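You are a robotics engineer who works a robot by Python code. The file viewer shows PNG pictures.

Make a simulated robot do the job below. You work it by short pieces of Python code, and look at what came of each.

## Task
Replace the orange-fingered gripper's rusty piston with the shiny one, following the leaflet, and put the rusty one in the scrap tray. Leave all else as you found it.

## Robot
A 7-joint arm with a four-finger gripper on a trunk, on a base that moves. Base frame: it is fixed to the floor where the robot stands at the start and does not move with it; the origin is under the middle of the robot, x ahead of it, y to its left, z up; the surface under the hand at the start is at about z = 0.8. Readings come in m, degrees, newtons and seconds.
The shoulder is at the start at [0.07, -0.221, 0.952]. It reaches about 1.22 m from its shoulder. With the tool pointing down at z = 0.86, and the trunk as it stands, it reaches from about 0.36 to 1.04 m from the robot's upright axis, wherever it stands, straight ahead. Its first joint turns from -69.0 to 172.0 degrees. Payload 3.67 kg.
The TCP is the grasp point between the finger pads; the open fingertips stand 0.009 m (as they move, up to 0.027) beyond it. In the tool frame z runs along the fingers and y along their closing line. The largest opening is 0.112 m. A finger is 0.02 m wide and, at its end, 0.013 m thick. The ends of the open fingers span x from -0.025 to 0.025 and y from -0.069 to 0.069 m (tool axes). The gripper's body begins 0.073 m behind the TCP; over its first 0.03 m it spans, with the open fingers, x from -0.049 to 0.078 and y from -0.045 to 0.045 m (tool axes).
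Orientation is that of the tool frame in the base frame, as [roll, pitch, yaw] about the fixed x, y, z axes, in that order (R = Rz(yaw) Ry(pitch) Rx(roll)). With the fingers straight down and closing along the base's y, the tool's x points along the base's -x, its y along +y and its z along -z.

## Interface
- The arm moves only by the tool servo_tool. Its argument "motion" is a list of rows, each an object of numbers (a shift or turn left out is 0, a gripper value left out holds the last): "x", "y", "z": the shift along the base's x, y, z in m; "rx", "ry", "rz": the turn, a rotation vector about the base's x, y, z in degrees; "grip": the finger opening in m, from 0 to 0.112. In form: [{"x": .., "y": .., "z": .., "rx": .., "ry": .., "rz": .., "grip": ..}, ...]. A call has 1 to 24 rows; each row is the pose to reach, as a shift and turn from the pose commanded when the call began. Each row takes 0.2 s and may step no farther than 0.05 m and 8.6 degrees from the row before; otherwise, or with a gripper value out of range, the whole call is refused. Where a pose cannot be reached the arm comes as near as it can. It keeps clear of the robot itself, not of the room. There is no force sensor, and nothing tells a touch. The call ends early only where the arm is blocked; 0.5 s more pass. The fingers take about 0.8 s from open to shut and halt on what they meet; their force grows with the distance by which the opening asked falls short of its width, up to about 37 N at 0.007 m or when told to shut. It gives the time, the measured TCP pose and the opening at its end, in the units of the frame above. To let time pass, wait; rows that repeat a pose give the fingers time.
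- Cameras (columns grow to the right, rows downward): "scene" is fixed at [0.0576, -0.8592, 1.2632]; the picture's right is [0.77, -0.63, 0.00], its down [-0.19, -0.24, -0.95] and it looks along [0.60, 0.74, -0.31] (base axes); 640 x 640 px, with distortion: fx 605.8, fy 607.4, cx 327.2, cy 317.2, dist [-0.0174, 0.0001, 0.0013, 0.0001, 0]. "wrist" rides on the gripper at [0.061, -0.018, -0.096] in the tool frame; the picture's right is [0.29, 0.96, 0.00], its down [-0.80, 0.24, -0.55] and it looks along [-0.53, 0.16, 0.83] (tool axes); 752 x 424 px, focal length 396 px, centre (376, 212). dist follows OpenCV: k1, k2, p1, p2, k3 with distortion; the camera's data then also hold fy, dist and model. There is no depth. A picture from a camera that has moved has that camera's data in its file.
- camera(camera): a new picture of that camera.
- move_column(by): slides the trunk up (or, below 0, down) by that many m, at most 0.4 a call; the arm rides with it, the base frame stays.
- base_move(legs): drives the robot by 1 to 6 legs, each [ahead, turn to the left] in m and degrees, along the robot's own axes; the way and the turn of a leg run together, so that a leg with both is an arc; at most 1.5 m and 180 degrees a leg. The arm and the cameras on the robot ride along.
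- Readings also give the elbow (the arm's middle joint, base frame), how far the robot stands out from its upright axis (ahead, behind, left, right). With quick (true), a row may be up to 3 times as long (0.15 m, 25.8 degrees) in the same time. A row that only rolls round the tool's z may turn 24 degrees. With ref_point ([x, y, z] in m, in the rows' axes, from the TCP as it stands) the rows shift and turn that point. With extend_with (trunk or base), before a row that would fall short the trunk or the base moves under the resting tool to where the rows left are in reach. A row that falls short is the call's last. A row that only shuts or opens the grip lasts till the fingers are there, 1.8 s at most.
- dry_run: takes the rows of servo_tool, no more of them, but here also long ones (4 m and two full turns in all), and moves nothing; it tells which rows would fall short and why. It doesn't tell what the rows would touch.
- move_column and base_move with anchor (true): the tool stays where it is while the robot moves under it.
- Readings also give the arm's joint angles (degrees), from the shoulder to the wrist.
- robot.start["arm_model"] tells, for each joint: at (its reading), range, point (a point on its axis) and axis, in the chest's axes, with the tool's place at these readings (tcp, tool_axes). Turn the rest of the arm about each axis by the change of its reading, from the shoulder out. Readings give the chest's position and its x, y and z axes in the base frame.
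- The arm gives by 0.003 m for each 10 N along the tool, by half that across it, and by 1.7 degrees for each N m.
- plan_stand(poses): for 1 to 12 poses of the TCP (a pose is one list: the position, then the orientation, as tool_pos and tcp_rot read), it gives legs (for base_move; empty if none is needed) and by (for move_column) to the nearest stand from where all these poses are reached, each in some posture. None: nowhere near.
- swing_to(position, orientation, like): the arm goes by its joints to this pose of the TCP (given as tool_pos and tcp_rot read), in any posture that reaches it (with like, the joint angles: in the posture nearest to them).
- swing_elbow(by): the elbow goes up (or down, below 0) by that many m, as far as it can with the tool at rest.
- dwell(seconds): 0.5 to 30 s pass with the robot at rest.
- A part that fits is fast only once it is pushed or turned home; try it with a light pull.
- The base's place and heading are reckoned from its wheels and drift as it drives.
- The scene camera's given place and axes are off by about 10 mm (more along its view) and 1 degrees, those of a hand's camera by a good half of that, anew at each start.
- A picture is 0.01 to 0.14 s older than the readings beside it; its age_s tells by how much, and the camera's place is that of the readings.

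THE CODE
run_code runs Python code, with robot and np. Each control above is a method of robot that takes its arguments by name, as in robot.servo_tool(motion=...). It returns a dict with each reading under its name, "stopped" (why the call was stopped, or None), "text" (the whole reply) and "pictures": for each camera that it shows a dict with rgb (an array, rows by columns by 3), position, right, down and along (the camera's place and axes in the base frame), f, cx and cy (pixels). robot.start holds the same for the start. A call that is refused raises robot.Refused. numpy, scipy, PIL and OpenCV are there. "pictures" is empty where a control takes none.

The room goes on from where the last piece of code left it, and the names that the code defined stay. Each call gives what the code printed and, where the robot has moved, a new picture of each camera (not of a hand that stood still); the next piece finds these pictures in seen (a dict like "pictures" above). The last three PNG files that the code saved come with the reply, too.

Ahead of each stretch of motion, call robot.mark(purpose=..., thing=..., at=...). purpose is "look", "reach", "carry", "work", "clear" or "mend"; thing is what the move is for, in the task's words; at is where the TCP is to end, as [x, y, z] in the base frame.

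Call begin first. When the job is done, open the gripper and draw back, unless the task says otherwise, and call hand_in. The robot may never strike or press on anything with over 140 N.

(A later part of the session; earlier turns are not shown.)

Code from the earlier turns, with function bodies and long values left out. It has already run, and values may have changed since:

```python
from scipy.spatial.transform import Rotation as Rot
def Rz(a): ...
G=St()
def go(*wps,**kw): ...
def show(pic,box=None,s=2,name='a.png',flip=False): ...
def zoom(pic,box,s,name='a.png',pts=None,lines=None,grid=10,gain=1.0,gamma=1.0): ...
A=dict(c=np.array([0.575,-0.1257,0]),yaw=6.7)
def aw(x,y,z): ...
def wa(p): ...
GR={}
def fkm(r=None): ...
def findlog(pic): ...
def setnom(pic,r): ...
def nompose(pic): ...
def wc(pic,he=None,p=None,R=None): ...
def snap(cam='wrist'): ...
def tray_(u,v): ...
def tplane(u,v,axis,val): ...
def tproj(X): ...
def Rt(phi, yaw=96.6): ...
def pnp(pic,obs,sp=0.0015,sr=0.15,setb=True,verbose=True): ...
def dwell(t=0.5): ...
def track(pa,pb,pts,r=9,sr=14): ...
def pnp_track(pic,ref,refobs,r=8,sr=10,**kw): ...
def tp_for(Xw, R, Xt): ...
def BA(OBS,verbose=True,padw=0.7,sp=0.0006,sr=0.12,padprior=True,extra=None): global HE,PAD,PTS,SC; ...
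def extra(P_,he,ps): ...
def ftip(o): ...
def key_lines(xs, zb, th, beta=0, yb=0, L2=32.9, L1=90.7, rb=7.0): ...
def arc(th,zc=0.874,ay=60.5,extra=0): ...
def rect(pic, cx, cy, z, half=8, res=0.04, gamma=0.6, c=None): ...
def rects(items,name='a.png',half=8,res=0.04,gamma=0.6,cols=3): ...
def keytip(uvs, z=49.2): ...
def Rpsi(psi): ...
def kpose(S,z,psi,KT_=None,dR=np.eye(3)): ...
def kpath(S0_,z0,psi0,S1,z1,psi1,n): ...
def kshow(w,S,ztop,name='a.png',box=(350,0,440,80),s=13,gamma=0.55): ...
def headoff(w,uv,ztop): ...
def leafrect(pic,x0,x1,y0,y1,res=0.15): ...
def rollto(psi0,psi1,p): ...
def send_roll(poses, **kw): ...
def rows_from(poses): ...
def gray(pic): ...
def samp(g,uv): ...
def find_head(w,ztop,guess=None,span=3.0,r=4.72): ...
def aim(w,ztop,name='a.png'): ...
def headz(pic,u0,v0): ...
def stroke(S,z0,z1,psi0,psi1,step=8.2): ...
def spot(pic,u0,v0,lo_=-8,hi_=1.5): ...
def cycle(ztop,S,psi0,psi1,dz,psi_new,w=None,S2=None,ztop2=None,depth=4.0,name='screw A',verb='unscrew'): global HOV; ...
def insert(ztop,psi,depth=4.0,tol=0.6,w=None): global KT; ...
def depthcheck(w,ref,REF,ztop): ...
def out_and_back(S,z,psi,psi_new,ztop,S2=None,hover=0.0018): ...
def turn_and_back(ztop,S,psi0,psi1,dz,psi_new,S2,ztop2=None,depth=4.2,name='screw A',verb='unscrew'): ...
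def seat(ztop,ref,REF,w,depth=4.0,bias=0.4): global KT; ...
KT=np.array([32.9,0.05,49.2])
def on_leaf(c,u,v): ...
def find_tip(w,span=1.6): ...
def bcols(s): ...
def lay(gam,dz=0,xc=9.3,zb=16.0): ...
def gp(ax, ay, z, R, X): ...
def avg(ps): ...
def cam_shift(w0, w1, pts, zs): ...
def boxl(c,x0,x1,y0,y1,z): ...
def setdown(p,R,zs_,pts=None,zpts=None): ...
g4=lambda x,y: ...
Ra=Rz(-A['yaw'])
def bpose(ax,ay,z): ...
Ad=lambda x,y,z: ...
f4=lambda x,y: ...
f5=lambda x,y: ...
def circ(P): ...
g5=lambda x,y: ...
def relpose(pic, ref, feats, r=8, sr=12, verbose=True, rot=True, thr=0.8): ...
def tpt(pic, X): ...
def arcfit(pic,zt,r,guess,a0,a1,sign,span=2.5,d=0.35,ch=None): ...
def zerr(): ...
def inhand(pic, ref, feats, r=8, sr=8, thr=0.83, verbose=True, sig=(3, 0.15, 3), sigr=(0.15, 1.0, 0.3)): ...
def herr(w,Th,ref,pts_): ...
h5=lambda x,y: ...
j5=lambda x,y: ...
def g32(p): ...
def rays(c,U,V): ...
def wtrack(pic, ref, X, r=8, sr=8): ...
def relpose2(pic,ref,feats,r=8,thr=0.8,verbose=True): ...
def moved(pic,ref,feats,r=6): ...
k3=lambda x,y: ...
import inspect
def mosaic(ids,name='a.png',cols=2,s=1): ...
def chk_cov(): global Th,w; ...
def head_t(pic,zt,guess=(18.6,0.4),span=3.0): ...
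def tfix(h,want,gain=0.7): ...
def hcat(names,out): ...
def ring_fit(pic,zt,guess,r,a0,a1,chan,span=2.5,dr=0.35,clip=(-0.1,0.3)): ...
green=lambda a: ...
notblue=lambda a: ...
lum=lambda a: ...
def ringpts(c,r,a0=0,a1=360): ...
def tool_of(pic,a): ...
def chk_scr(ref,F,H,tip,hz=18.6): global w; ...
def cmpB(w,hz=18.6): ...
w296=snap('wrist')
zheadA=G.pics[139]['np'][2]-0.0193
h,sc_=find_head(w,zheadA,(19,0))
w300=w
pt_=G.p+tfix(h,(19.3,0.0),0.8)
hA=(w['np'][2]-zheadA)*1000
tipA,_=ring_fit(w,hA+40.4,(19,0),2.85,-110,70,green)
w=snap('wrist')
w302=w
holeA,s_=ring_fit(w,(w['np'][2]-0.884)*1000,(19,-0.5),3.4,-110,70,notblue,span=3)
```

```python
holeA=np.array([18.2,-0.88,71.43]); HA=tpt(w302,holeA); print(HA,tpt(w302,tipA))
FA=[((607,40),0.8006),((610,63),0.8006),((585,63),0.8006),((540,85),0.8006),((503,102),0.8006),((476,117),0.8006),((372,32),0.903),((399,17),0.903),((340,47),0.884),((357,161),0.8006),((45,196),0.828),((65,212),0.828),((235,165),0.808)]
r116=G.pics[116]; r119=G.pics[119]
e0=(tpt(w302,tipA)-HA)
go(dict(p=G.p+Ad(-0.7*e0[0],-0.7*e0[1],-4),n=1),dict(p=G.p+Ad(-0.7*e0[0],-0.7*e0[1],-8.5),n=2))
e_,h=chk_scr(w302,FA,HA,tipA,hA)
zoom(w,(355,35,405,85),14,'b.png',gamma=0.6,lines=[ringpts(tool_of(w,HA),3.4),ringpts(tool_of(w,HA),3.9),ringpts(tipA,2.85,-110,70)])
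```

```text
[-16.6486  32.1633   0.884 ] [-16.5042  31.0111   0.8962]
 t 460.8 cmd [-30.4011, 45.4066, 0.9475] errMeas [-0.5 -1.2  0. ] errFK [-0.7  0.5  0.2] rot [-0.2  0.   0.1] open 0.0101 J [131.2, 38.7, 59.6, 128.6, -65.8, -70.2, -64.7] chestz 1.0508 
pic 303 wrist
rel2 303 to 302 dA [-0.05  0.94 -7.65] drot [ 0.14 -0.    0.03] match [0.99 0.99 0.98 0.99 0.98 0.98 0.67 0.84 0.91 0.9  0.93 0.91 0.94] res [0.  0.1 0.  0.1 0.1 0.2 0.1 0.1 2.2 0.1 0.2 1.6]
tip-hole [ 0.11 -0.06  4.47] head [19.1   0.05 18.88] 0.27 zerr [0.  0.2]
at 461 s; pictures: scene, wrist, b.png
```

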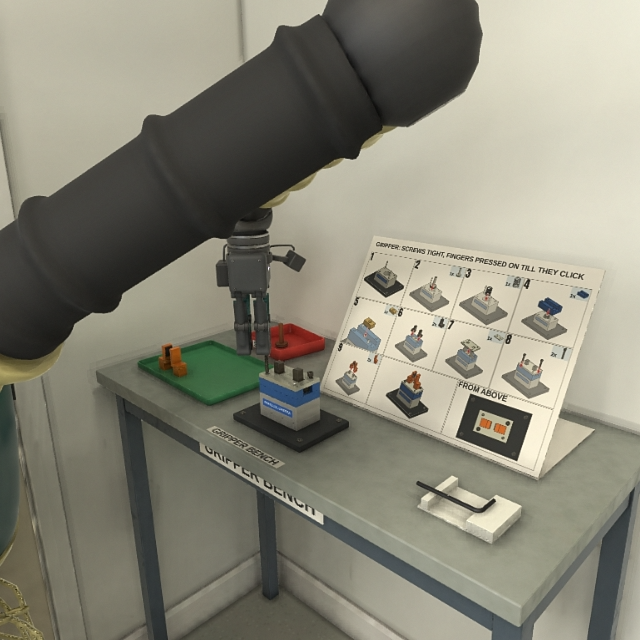

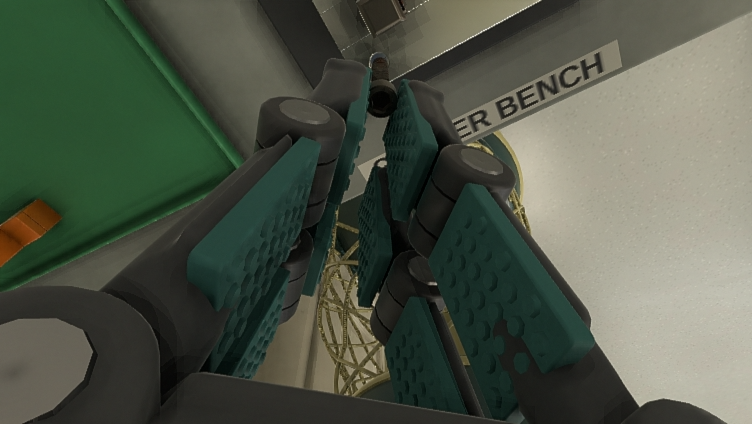

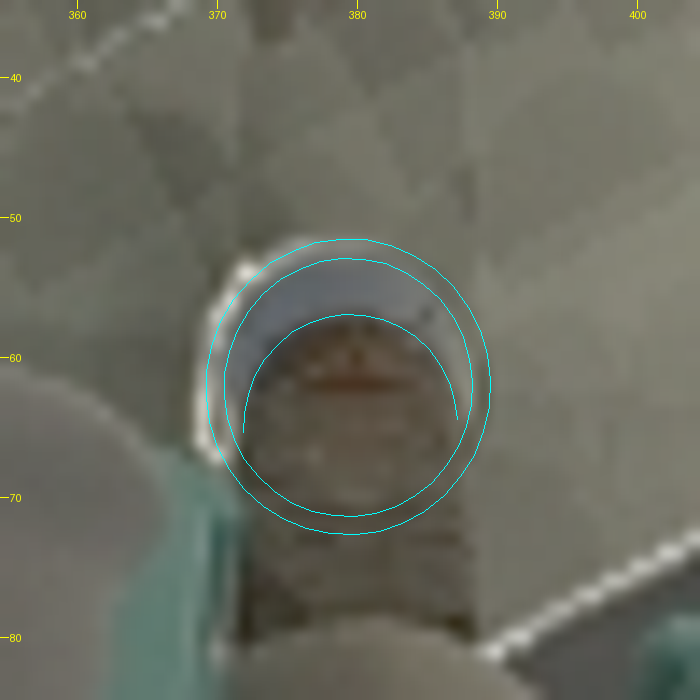

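```python
go(dict(p=G.p+Ad(-0.05,0.05,-8),step=0.0016))
e_,h=chk_scr(w302,FA,HA,tipA,hA)
ok_=e_[2]<-2.3 and abs(h[0]-19.1)<0.6
if ok_:
    go(dict(p=G.p+Ad(0.6*(-0.2-e_[0]),0.6*(0.15-e_[1]),-12),step=0.003))
    e_,h=chk_scr(w302,FA,HA,tipA,hA); ok_=e_[2]<-13.5 and abs(h[0]-19.1)<0.6
if ok_:
    go(dict(p=G.p+Ad(0.6*(-0.4-e_[0]),0.6*(0.3-e_[1]),-28-e_[2]),step=0.003))
    e_,h=chk_scr(w302,FA,HA,tipA,hA)
F116=[((655,52),0.8006),((658,82),0.8006),((625,80),0.8006),((570,108),0.8006),((525,130),0.8006),((495,145),0.8006),((24,250),0.828),((8,232),0.828),((205,195),0.808)]
def cmpA(w):
    relpose2(w,r116,F116); h,s_=head_t(w,hA,(19.3,0.2),1.5)
    d=(tpt(w,h)-tpt(r116,[19.15,0.05,19.3]))*[1,1,1000]; print('head',h,'rel to 116',d.round(2)); return d
d=cmpA(w); print(head_t(G.pics[115],19.3))
mosaic([w['id'],116],'a.png',s=1.2)
```

```text
t 462.5 cmd [-30.4511, 45.4566, 0.9395] errMeas [ 1.1 -0.2 -0.9] errFK [0.4 1.2 0.9] rot [-0.1 -0.   0. ] open 0.0101 J [130.8, 38.4, 59.1, 128.7, -66.5, -69.5, -64.3] chestz 1.0509 
pic 304 wrist
rel2 304 to 302 dA [  0.42   1.77 -15.51] drot [ 0.15 -0.1  -0.  ] match [0.99 0.99 0.99 1.   0.99 0.97 0.49 0.73 0.73 0.88 0.89 0.92 0.83] res [0.  0.2 0.  0.1 0.1 0.2 0.3 0.2 0.5 3.1]
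tip-hole [ 0.66  0.77 -3.37] head [19.1   0.05 18.88] 0.27 zerr [-0.9  0.9]
 t 463.7 cmd [-30.9686, 45.0833, 0.9275] errMeas [ 0.1 -0.3  0.5] errFK [ 0.4  0.2 -0. ] rot [-0.2  0.   0.1] open 0.0101 J [129.6, 38.5, 58.8, 129.1, -68.0, -69.0, -63.7] chestz 1.0511 
pic 305 wrist
rel2 305 to 302 dA [  0.1    0.28 -26.53] drot [ 0.33 -0.16  0.05] match [0.99 0.98 0.99 0.99 0.97 0.95 0.65 0.72 0.38 0.85 0.93 0.92 0.44] res [0.1 0.3 0.1 0.1 0.3 0.4 0.8 0.4 0.4]
tip-hole [  0.43  -0.52 -14.42] head [18.75 -0.25 18.88] 0.25 zerr [ 0.5 -0. ]
 t 464.9 cmd [-31.4663, 45.5763, 0.9139] errMeas [ 1.3 -0.3  0.6] errFK [0.4 0.8 0.1] rot [-0.1 -0.   0.1] open 0.0101 J [128.9, 38.1, 57.9, 129.5, -69.3, -67.7, -63.0] chestz 1.0511 
pic 306 wrist
rel2 306 to 302 dA [ -0.29   1.35 -39.14] drot [ 0.4  -0.12  0.07] match [ 0.99  0.98  0.99  0.98  0.95  0.96  0.76  0.88 -0.14  0.66  0.78  0.91 -0.02] res [0.2 0.4 0.1 0.3 0.3 0.9 0.  0.2]
tip-hole [ -0.     0.63 -27.05] head [19.    0.05 18.88] 0.25 zerr [0.6 0.1]
rel2 306 to 116 dA [0.1  0.49 1.76] drot [-0.17  0.04  0.27] match [0.99 0.99 0.99 1.   0.99 0.99 0.89 0.92 0.9 ] res [0.  0.1 0.1 0.1 0.1 0.1 0.3 0.  1.3]
head [19.      0.05   18.8795] rel to 116 [0.04 0.6  2.21]
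(array([19.2 , -0.85, 19.3 ]), np.float64(0.1994609991803029))
at 465 s; pictures: scene, wrist, a.png
```

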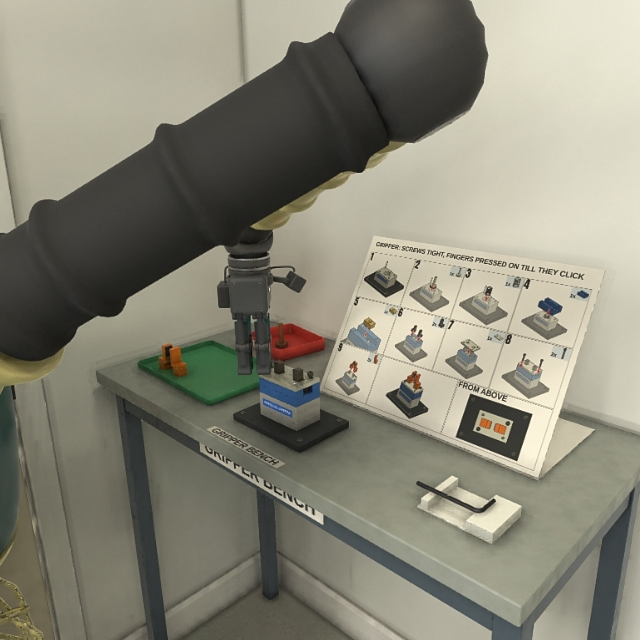

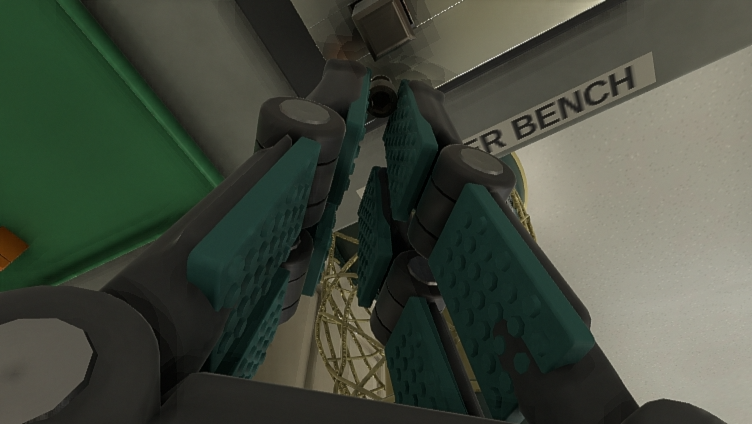

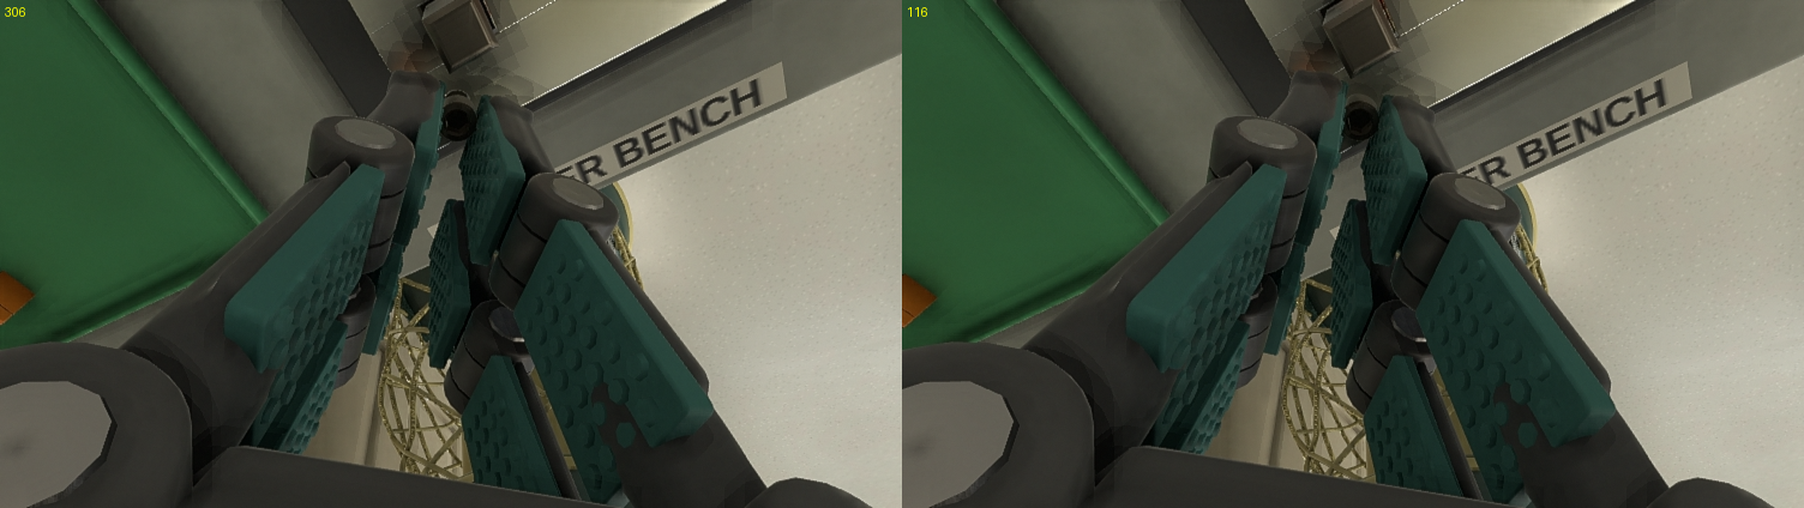

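```python
go(dict(p=G.p+Ad(0.1,-0.15,-2.4),n=2))
w=snap('wrist'); d=cmpA(w); print(zerr())
if d[2]<0.6:
    robot.mark(purpose='clear',thing='screw',at=aw(-31.4,45.4,0.94).tolist())
    go(dict(g=0.020,n=1),quiet=True)
    w=snap('wrist'); cmpA(w)
    go(dict(p=aw(-31.4,45.4,0.927),step=0.012),dict(p=aw(-31.4,45,0.940),n=1))
    w=snap('wrist'); s=snap('scene')
    print(spot(s,266.3,370,-8,6),spot(G.pics[112],266.3,370,-8,6))
    zoom(s,(250,345,330,415),8,'a.png'); show(w,None,1.6,'b.png')
```

```text
t 465.5 cmd [-31.3663, 45.4263, 0.9115] errMeas [-0.2 -1.3  1.2] errFK [0.4 0.7 1.1] rot [-0.1  0.   0.1] open 0.0101 J [128.8, 38.1, 57.8, 129.5, -69.4, -67.6, -63.0] chestz 1.0511 
pic 307 wrist
rel2 307 to 116 dA [0.34 0.06 0.23] drot [-0.1   0.09  0.19] match [0.99 0.99 1.   1.   0.97 0.98 0.9  0.94 0.93] res [0.  0.  0.  0.  0.1 0.  0.6 0.2 0.4]
head [19.15    0.05   18.8795] rel to 116 [0.35 0.08 0.65]
(np.float64(1.1838105639008223), np.float64(1.0737451972592238))
at 466 s; pictures: scene, wrist
```

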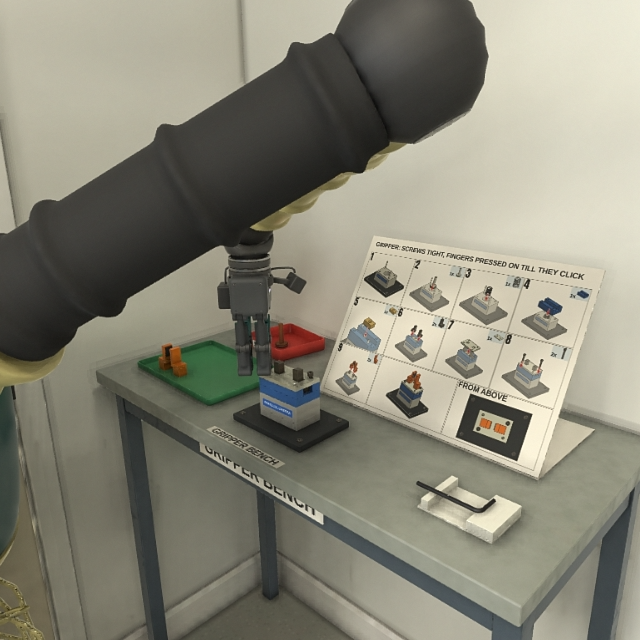

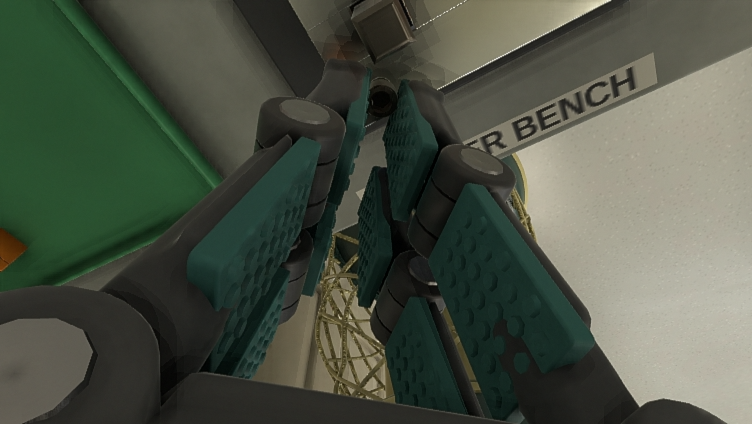

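```python
robot.mark(purpose='clear',thing='screw',at=aw(-31.4,45.4,0.94).tolist())
go(dict(p=G.p+Ad(0,0,-0.5),n=1),dict(g=0.020,n=1),quiet=True)
w=snap('wrist'); cmpA(w)
go(dict(p=aw(-31.4,45.4,0.927),step=0.012),dict(p=aw(-31.4,45,0.940),n=1))
w=snap('wrist'); s=snap('scene')
print(spot(s,266.3,370,-8,6),spot(G.pics[112],266.3,370,-8,6))
zoom(s,(250,345,330,415),8,'t1.png'); zoom(G.pics[112],(250,345,330,415),8,'t2.png'); hcat(['t1.png','t2.png'],'a.png'); show(w,None,1.6,'b.png')
# list of wrist pics around the key pick
for i in range(22,60):
    pc=G.pics[i]
    if pc['rgb'].shape[0]!=640:
        try:
            p_,R_=nompose(pc); print(i,wa(p_).round(4),Rot.from_matrix(Rz(-A['yaw'])@R_).as_euler('xyz',degrees=True).round(0))
        except Exception as ex: print(i,'?')
```

```text
pic 308 wrist
rel2 308 to 116 dA [-0.1   0.48 -1.17] drot [-0.13  0.13  0.2 ] match [0.99 0.99 0.98 1.   0.98 0.92 0.9  0.92 0.57] res [0.  0.  0.  0.  0.  0.1 0.3 3.2]
head [19.1    -0.2    18.8795] rel to 116 [ 0.05  0.7  -0.75]
 t 467.2 cmd [-31.4, 45.0, 0.94] errMeas [-0.7  0.8 -0.4] errFK [-0.7  0.9 -0.5] rot [-0.1 -0.  -0.1] open 0.0196 J [130.6, 38.7, 59.3, 129.0, -66.7, -69.6, -64.0] chestz 1.0516 
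pic 309 wrist
pic 310 scene
(np.float64(367.76), [64, 63, 60, 59, 63, 43, 34, 56, 49, 47, 45, 35, 59, 103, 117]) (np.float64(372.94), [64, 68, 74, 76, 73, 66, 56, 48, 34, 32, 29, 16, 46, 88, 99])
22 [-12.3077 289.1065   0.8368] [-180.    0.  -90.]
23 [-11.7364 288.6103   0.8344] [-180.    0.  -90.]
24 [-0.3929 -8.6201  0.9268] [180.  -0. -90.]
25 [ -28.4014 -351.8643    0.8802] [180.  -0. -90.]
26 [ -24.7044 -340.5448    0.8429] [180.  -0. -90.]
27 [ -24.649  -340.5008    0.8428] [180.  -0. -90.]
28 [ -24.6112 -340.6495    0.8424] [180.  -0. -90.]
29 [ -24.7857 -340.5501    0.8461] [180.  -0. -90.]
30 [ -24.1964 -325.6182    0.8464] [180.  -0. -90.]
31 [ -43.9299 -327.4196    0.8507] [-150.    0.  -90.]
33 [ -31.774  -327.3784    0.8339] [-150.    0.  -90.]
35 [ -31.817  -327.9189    0.8325] [-150.    0.  -90.]
36 [ -32.0085 -325.962     0.8721] [-150.    0.  -90.]
37 [-60.2433  61.7827   0.9063] [180.   0. -90.]
39 [-43.5463  60.8528   0.9174] [180.  -0. -90.]
41 [-27.7539  60.6115   0.9231] [180.   0. -90.]
43 [-3.1988  3.2756  0.9418] [-180.   -0.  120.]
45 [-2.1383  4.3814  0.935 ] [-180.   -0.  120.]
47 [11.8726 19.3534  0.934 ] [180.  -0. 160.]
49 [-32.7461  61.1167   0.9348] [180.  -0. -60.]
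51 [-41.7928  11.3371   0.9363] [180.  -0.  45.]
52 [-42.4114  10.5349   0.9569] [180.  -0.   5.]
54 [-43.6409  13.7521   0.9425] [180.   0.  42.]
56 [-42.5857  10.8364   0.9405] [180.   0.  42.]
57 [-41.5831  12.3098   0.9353] [180.   0.  42.]
58 [-41.6413  10.7734   0.9376] [180.  -0.  44.]
59 [-43.2597  11.4007   0.9432] [180.  -0.  42.]
at 467 s; pictures: scene, wrist, a.png, b.png
```

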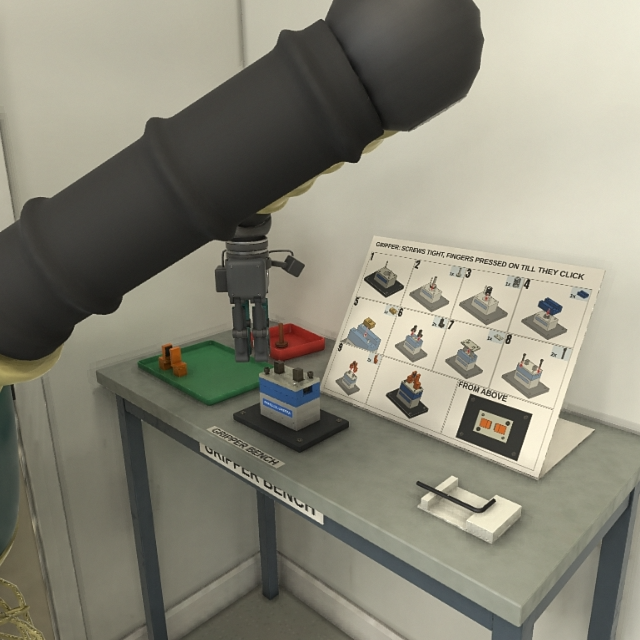

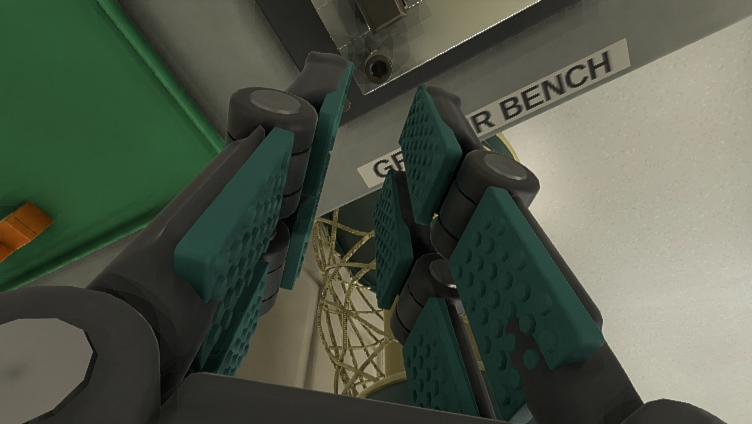

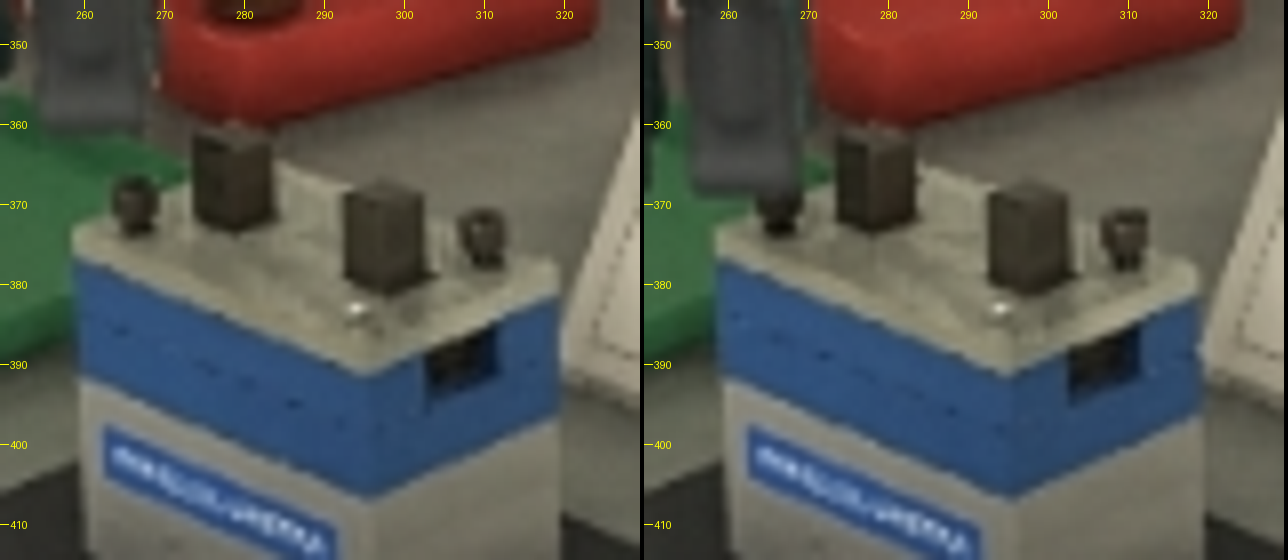

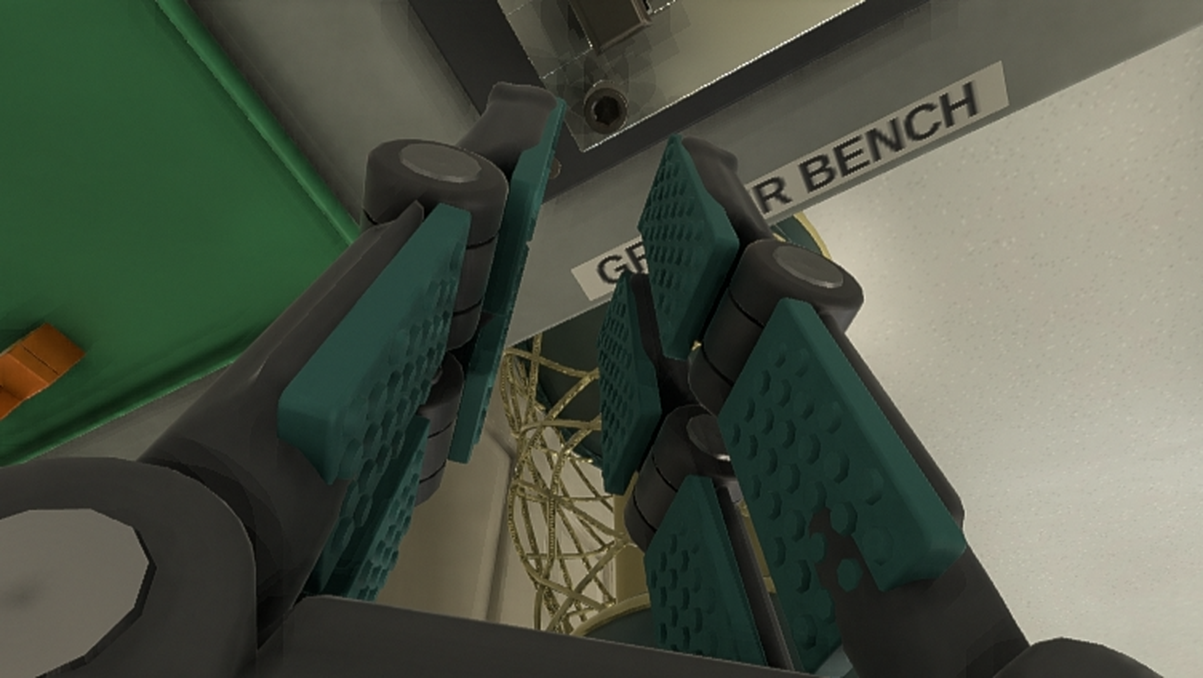

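```python
mosaic([31,33,35,36,37,39,41,43],'a.png')
for i in range(99,116):
    pc=G.pics[i]
    if pc['rgb'].shape[0]!=640:
        p_,R_=nompose(pc); print(i,wa(p_).round(4),Rot.from_matrix(Rz(-A['yaw'])@R_).as_euler('xyz',degrees=True).round(0))
mosaic([105,107,109,110],'b.png')
# what was commanded around the first key pick and the return
for k,(p_,R_,g_,r_) in enumerate(G.log):
    a_=wa(p_)
    if 30<r_['t']<260 and (a_[1]<-200 or (a_[1]>55 and a_[1]<70 and a_[0]<-20)): print(k,r_['t'],a_.round(4),Rot.from_matrix(Rz(-A['yaw'])@R_).as_euler('xyz',degrees=True).round(0),g_,r_['opening'],r_['joint angles'])
```

```text
100 [ -6.7555 -52.6393   0.9433] [180.   0.  42.]
101 [ -7.2654 -54.4741   0.9388] [-180.   -0.   42.]
102 [18.0233  1.7064  0.939 ] [-180.   -0.  -90.]
103 [17.855   0.9496  0.9613] [180.  -0. -90.]
105 [ -13.3286 -327.8393    0.8627] [-150.   -0.  -90.]
107 [ -29.643  -327.1417    0.8449] [-150.   -0.  -90.]
109 [ -31.6939 -327.9757    0.8328] [-150.   -0.  -90.]
110 [ -41.3147 -327.8625    0.8531] [-150.    0.  -90.]
111 [-30.9266  45.6759   0.9263] [180.  -0. -45.]
113 [-30.9266  45.6759   0.9263] [180.  -0. -45.]
115 [-30.683   45.1828   0.9128] [180.  -0. -45.]
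18 40.2 [ -28.   -354.15    0.88] [180.   0. -90.] 0.1 0.0996 [140.5, 78.2, 39.9, 118.0, -82.0, -85.8, -61.5]
19 42.1 [ -24.8    -341.85      0.8408] [180.   0. -90.] 0.011 0.0108 [137.5, 76.7, 38.1, 118.5, -83.7, -81.0, -60.0]
20 43.1 [ -24.8    -341.85      0.8408] [180.   0. -90.] 0.011 0.0108 [137.5, 76.7, 38.1, 118.5, -83.7, -81.0, -60.0]
21 43.4 [ -24.8    -341.85      0.8388] [180.   0. -90.] 0.011 0.0108 [137.5, 76.7, 38.0, 118.5, -83.8, -80.9, -60.0]
22 44.2 [ -24.8    -341.85      0.8424] [180.   0. -90.] 0.0 0.0 [137.8, 76.7, 38.1, 118.7, -83.8, -81.2, -59.9]
23 45.6 [ -24.8    -327.35      0.8424] [180.   0. -90.] 0.0 0.0 [137.6, 75.5, 38.1, 119.7, -83.4, -80.4, -58.1]
24 48.2 [ -43.8    -327.35      0.8504] [-150.    0.  -90.] 0.012 0.0119 [142.8, 98.2, 39.6, 133.9, -109.5, -70.7, -56.1]
25 49.8 [ -32.1    -327.9       0.8339] [-150.    0.  -90.] 0.012 0.0119 [141.6, 95.8, 37.3, 132.5, -110.9, -67.1, -54.7]
26 50.4 [ -31.9562 -327.9       0.8323] [-150.    0.  -90.] 0.0 0.0054 [141.6, 95.9, 37.3, 132.5, -110.9, -67.0, -54.9]
27 51.9 [ -31.9562 -327.9       0.8723] [-150.    0.  -90.] 0.0 0.0054 [143.7, 95.6, 40.6, 132.7, -106.8, -70.9, -55.6]
28 56.0 [-61.      60.5      0.9065] [-180.    0.  -90.] 0.0 0.0054 [131.4, 35.8, 55.8, 133.0, -68.9, -63.8, -14.4]
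29 58.4 [-43.1151  60.5      0.9175] [180.   0. -90.] 0.0 0.0062 [131.4, 35.6, 56.4, 130.6, -67.2, -65.2, -16.5]
30 60.4 [-27.7     60.5      0.9232] [180.   0. -90.] 0.0 0.0048 [130.8, 35.6, 57.0, 128.5, -66.9, -66.1, -18.2]
34 73.3 [-32.5313  61.0226   0.9343] [180.   0. -60.] 0.0 0.0048 [128.9, 37.2, 61.1, 128.8, -67.4, -69.9, -46.9]
94 235.5 [ -12.9849 -327.9       0.8628] [-150.    0.  -90.] 0.0 0.0048 [147.3, 92.5, 34.4, 130.8, -107.3, -68.0, -54.3]
95 237.7 [ -29.2172 -327.9       0.8423] [-150.    0.  -90.] 0.0 0.0061 [146.4, 96.0, 34.4, 132.5, -110.2, -68.8, -55.0]
96 239.0 [ -31.6    -327.9       0.8326] [-150.    0.  -90.] 0.0 0.0052 [145.7, 96.5, 33.8, 132.5, -111.0, -68.0, -55.1]
97 240.4 [ -42.6    -327.9       0.8521] [-150.    0.  -90.] 0.012 0.012 [145.2, 98.0, 37.6, 133.6, -109.2, -71.1, -56.2]
at 467 s; pictures: a.png, b.png
```

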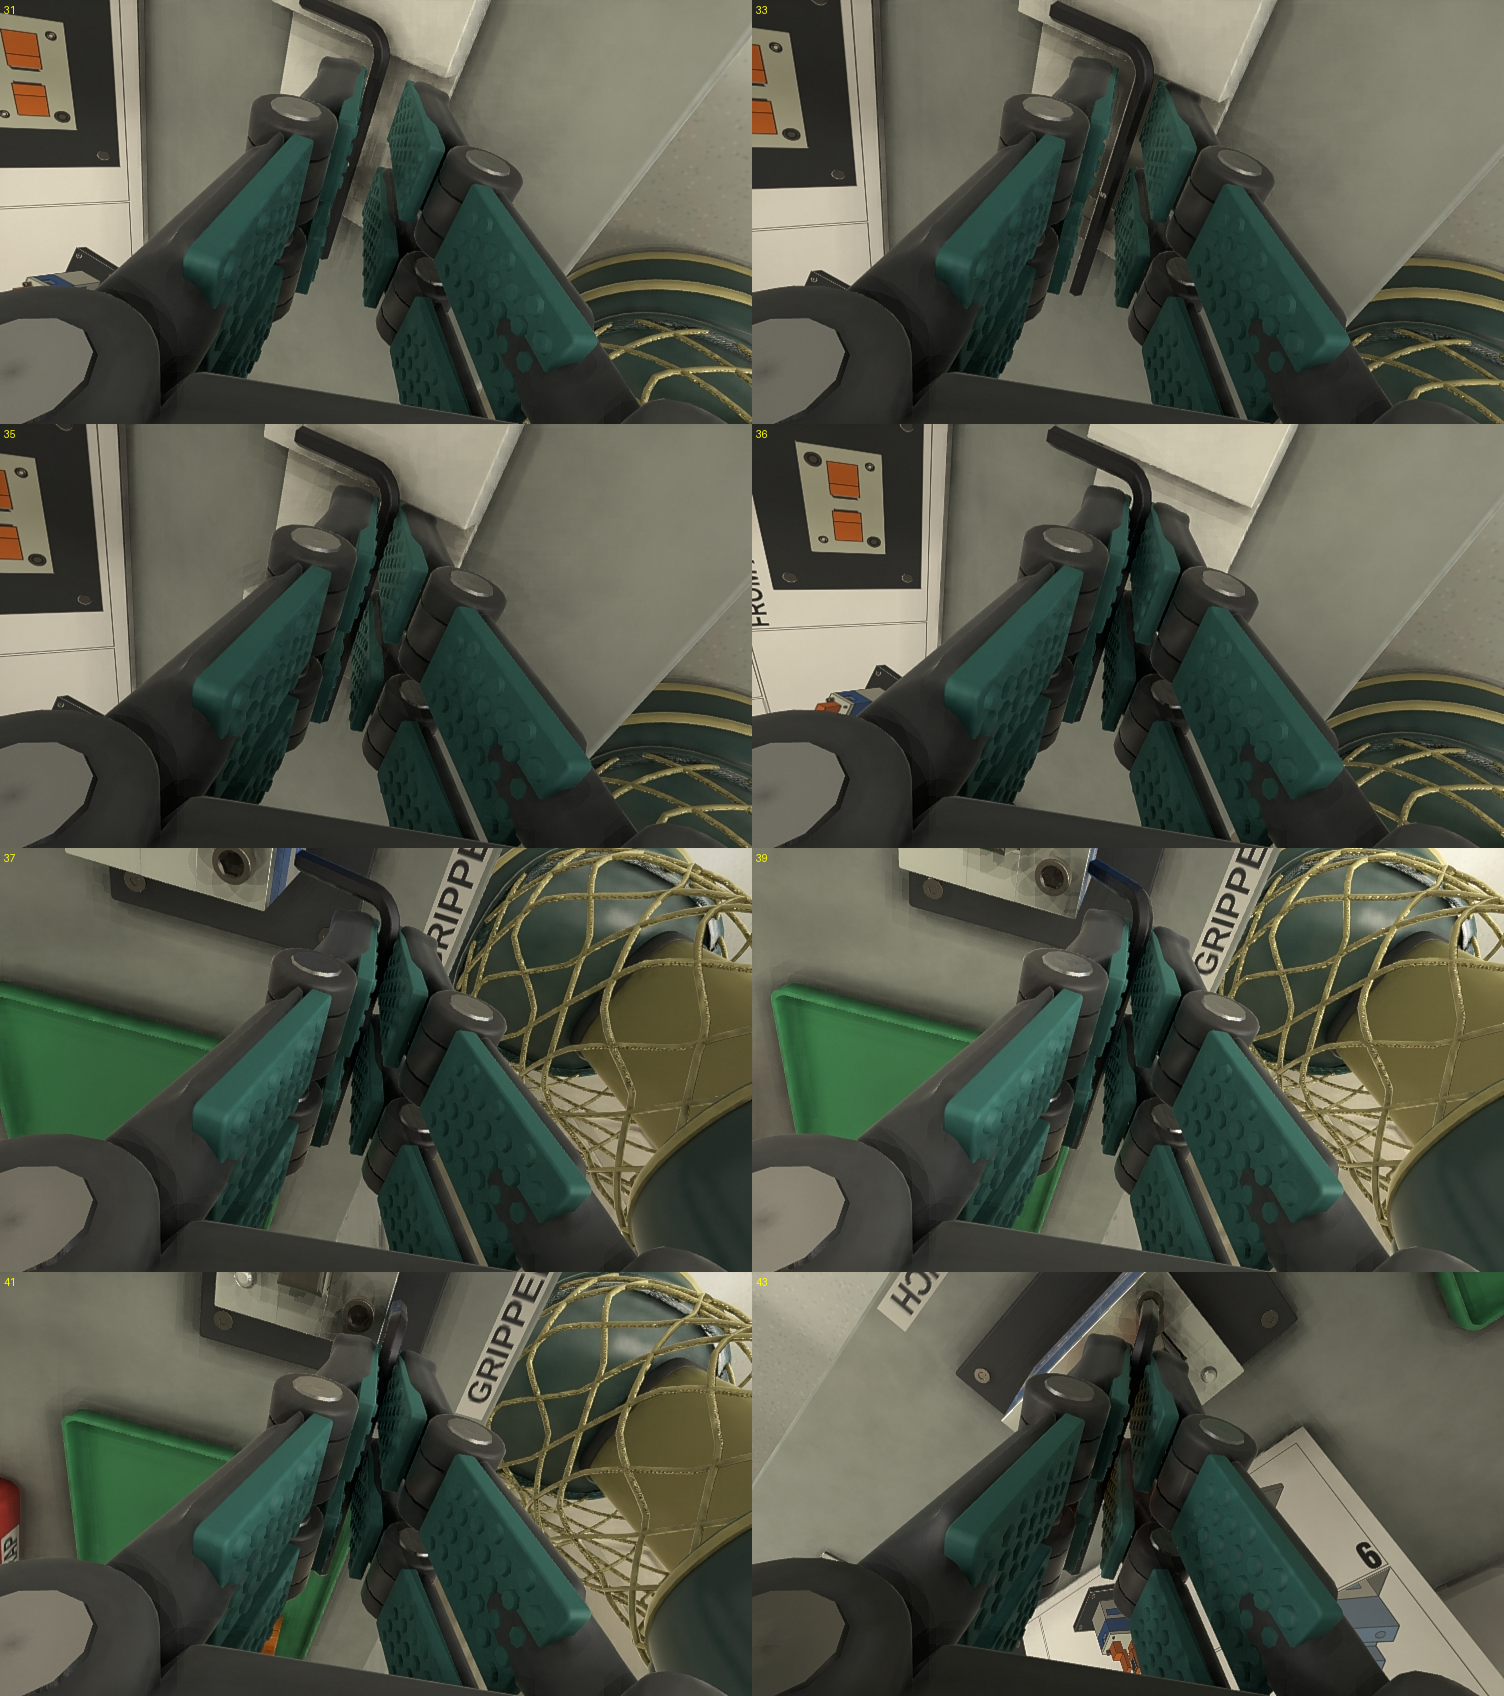

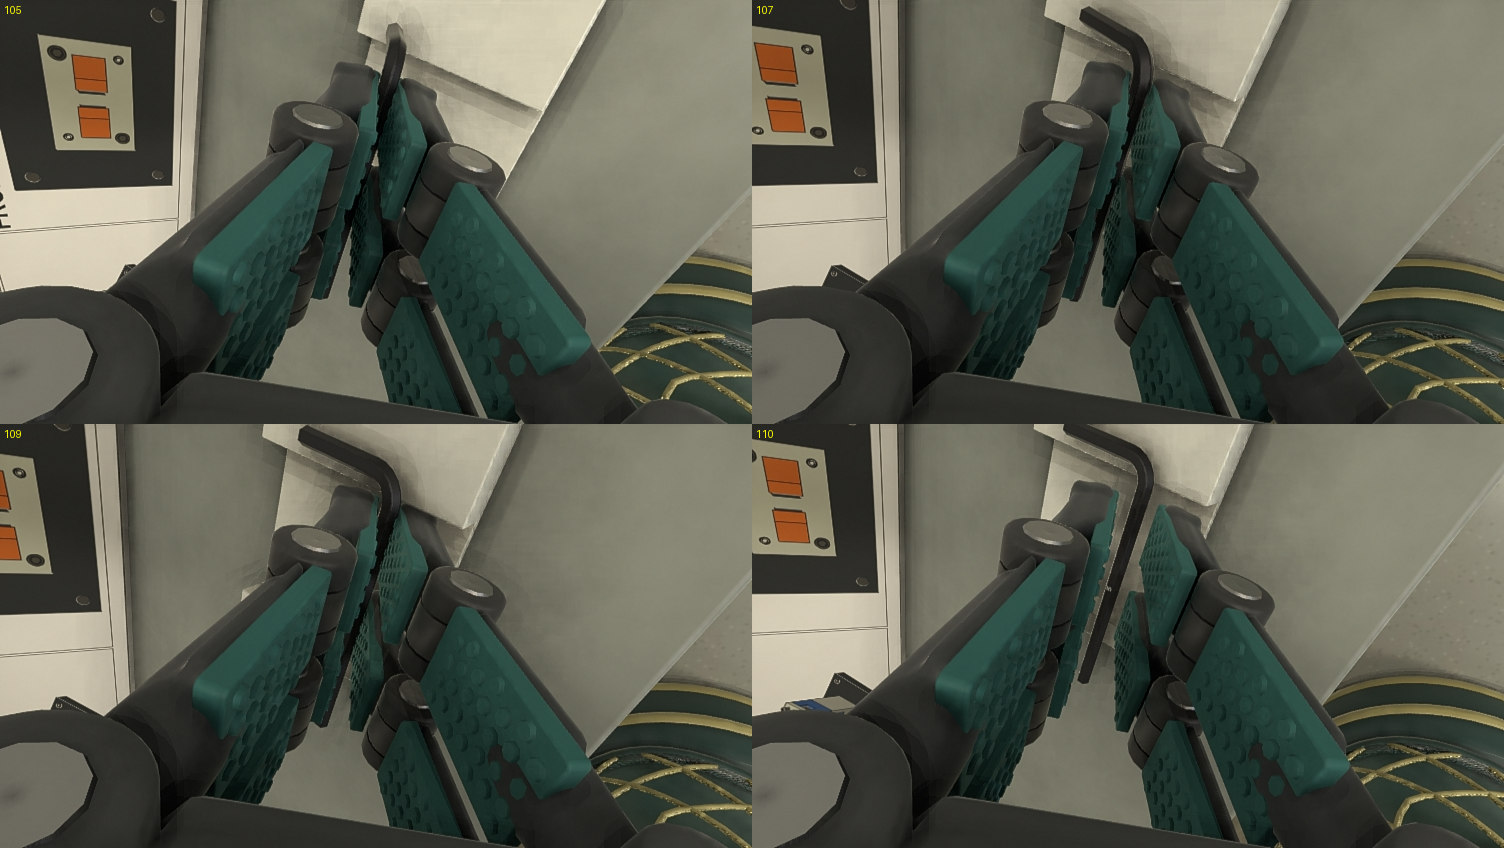

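```python
for k in range(30,95):
    p_,R_,g_,r_=G.log[k]
    Rm=Rot.from_euler('xyz',r_['tcp_rot'],degrees=True).as_matrix()
    tip=wa(p_+R_@KT/1000)
    psi=(Rot.from_matrix(Rz(-A['yaw'])@R_).as_euler('xyz',degrees=True)[2]+180)
    print(k,r_['t'],'tip',tip.round(4),'psi%360',round(psi%360,1),'rotErr',(Ra@Rot.from_matrix(Rm@R_.T).as_rotvec(degrees=True)).round(1),'dp',(Ra@(np.array(r_['tool_pos'])-p_)*1000).round(1),r_['opening'],r_['joint angles'][6])
wB_=G.pics[297]; wA_=G.pics[309]
hB_,_=find_head(wB_,0.8935,(19,0)); hA_,_=find_head(wA_,0.8935,(19,0)); cB=tpt(wB_,hB_); cA=tpt(wA_,hA_); print(cB,cA)
hB2,_=find_head(w296,0.8935,(19,0)); cB2=tpt(w296,hB2); w308=G.pics[308]; hA2,_=find_head(w308,0.8935,(19,0)); cA2=tpt(w308,hA2)
rects([(wB_,cB[0],cB[1],0.8935),(w296,cB2[0],cB2[1],0.8935),(wA_,cA[0],cA[1],0.8935),(w308,cA2[0],cA2[1],0.8935)],'a.png',half=6,res=0.03,gamma=0.5,cols=4)
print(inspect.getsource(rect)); print(KT)
```

```text
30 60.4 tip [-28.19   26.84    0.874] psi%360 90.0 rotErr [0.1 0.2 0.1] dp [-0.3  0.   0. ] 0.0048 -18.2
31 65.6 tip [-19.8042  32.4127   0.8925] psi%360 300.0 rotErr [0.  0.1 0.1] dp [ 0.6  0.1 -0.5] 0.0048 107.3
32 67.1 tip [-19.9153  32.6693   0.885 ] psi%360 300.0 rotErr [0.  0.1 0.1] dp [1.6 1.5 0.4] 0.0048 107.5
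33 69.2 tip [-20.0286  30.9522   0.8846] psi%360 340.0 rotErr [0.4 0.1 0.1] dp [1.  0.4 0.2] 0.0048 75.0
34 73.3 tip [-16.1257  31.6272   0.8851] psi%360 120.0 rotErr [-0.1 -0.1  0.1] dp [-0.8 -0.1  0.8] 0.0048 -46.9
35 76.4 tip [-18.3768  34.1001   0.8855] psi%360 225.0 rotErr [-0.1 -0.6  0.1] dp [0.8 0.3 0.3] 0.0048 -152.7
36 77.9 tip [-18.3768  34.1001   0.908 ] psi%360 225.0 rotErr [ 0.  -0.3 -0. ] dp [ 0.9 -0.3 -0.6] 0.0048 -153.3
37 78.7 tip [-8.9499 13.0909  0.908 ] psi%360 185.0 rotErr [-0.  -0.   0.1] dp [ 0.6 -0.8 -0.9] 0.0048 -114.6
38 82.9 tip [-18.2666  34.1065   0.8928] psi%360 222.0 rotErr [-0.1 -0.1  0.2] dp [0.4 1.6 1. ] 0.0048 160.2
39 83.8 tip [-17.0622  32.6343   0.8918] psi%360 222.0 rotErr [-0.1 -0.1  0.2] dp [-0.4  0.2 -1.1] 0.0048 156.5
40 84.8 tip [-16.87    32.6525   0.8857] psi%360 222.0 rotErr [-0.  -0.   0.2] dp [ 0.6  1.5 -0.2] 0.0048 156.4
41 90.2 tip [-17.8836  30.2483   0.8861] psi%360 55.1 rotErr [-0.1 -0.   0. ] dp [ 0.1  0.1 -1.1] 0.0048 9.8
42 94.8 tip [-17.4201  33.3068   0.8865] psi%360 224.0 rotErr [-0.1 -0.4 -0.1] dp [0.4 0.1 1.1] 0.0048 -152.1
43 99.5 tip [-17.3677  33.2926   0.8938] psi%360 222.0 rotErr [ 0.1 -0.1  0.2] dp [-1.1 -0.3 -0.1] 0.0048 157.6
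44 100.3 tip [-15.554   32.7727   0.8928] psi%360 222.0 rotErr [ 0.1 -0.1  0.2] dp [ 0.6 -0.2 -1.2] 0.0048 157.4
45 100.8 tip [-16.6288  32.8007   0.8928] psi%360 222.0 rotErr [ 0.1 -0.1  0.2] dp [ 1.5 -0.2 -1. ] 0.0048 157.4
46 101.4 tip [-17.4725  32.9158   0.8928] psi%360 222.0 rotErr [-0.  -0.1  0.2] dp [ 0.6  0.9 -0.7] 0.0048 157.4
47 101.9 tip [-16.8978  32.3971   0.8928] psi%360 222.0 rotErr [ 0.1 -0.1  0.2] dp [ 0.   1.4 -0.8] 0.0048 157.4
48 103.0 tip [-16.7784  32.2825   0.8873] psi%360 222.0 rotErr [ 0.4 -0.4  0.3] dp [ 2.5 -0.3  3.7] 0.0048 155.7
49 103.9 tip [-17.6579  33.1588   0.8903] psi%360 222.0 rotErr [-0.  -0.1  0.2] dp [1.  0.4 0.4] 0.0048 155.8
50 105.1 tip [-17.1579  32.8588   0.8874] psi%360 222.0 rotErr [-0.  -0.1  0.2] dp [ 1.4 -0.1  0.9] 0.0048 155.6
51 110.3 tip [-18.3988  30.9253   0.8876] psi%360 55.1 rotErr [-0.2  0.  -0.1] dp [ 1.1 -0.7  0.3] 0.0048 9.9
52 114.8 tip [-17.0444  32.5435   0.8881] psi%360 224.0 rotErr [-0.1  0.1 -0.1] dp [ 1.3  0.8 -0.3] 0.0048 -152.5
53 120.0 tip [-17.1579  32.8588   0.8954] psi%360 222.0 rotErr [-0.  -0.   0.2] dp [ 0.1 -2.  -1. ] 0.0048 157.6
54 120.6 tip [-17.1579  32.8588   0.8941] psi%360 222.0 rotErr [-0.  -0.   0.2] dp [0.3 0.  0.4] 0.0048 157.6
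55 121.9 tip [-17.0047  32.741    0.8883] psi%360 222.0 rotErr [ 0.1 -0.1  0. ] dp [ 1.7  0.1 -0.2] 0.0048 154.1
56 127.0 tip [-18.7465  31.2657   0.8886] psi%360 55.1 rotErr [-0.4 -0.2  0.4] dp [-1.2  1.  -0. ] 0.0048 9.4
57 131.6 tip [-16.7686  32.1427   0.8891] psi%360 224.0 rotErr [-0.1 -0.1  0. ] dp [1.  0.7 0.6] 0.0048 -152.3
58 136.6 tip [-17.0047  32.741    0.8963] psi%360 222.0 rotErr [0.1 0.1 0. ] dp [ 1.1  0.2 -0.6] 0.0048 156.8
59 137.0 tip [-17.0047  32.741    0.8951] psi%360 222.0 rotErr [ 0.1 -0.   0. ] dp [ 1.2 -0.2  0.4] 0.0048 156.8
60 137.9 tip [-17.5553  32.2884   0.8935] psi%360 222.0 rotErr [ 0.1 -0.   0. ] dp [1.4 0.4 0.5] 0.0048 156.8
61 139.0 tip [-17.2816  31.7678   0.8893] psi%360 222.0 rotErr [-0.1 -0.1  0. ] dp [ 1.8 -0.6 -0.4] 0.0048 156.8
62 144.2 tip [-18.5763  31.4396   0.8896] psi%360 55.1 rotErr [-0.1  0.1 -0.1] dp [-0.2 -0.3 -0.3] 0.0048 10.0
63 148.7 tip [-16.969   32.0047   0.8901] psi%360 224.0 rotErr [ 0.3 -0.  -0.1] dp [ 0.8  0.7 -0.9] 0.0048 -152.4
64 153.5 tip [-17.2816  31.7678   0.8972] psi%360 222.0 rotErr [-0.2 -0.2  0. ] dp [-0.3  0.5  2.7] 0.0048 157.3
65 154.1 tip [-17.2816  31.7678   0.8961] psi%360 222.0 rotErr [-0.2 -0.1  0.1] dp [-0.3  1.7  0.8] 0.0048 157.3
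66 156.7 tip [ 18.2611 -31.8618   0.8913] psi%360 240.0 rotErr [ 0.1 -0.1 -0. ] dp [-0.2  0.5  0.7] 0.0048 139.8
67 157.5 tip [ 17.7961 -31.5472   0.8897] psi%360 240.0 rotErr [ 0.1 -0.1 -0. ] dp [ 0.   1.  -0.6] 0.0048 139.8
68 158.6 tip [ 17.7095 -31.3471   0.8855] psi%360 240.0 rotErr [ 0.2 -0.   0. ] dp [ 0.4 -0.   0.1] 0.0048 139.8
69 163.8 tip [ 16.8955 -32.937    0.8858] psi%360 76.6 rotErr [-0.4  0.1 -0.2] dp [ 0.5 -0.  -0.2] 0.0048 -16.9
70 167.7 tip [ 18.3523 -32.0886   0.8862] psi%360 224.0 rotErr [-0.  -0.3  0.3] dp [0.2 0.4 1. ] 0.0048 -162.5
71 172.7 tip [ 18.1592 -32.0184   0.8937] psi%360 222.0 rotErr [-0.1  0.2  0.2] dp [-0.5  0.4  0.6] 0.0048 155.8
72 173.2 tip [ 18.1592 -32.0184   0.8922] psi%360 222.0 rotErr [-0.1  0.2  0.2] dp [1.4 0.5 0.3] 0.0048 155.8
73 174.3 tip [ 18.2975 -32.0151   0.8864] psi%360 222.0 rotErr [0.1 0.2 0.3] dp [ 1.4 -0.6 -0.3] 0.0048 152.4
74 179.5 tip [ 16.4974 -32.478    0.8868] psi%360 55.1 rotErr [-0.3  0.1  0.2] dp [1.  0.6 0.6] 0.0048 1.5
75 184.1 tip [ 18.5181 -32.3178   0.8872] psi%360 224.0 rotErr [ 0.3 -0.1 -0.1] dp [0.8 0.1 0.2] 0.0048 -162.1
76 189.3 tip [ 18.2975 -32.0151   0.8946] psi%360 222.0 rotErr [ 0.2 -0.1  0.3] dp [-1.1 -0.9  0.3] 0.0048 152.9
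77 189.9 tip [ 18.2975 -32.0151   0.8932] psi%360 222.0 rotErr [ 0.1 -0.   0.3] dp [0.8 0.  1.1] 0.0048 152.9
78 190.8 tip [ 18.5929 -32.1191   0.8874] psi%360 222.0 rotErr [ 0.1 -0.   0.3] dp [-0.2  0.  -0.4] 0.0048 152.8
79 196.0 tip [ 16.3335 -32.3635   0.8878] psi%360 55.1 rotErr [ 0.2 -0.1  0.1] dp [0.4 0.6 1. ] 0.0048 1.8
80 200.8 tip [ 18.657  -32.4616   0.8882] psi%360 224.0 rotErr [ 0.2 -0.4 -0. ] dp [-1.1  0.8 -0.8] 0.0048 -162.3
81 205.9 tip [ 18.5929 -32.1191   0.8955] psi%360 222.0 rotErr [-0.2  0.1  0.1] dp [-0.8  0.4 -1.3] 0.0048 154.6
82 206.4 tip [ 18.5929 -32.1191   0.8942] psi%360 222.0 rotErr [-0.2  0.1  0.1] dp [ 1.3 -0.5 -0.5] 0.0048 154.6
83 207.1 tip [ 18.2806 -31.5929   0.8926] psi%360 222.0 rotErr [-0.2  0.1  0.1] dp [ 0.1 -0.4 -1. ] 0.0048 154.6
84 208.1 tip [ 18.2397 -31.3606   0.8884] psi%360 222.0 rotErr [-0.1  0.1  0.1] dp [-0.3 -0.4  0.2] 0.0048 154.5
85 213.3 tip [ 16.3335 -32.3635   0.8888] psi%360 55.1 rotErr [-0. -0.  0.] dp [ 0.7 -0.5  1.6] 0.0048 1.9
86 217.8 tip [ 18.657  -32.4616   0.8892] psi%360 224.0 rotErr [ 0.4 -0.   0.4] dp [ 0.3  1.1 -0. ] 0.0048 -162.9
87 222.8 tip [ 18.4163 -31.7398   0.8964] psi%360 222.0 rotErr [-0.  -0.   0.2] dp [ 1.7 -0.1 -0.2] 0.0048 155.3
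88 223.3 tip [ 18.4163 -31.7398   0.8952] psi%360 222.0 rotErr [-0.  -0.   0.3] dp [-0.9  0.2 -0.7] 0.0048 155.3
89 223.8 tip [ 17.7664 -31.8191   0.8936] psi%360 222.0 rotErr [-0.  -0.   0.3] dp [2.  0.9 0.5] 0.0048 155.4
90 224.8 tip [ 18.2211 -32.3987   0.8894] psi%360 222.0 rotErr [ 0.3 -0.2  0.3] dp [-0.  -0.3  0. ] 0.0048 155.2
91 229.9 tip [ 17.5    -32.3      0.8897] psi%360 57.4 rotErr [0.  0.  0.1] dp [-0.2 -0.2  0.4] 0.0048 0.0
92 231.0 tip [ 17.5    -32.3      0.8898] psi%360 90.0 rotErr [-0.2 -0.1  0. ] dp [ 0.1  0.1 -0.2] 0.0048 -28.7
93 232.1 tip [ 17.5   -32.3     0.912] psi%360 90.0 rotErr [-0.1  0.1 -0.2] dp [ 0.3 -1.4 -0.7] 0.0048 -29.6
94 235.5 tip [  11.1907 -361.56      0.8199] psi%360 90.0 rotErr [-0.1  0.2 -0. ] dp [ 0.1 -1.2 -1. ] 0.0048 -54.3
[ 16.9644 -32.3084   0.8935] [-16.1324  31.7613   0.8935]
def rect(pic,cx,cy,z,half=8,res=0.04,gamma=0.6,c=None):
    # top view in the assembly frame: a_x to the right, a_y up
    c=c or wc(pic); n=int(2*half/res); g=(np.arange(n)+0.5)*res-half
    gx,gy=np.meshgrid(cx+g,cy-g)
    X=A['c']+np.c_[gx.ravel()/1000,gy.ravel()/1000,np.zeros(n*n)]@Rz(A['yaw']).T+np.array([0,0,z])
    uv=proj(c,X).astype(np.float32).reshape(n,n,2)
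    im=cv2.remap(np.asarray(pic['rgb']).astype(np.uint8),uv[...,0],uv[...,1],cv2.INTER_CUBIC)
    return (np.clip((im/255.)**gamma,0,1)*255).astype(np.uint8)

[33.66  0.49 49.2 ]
at 467 s; pictures: a.png
```

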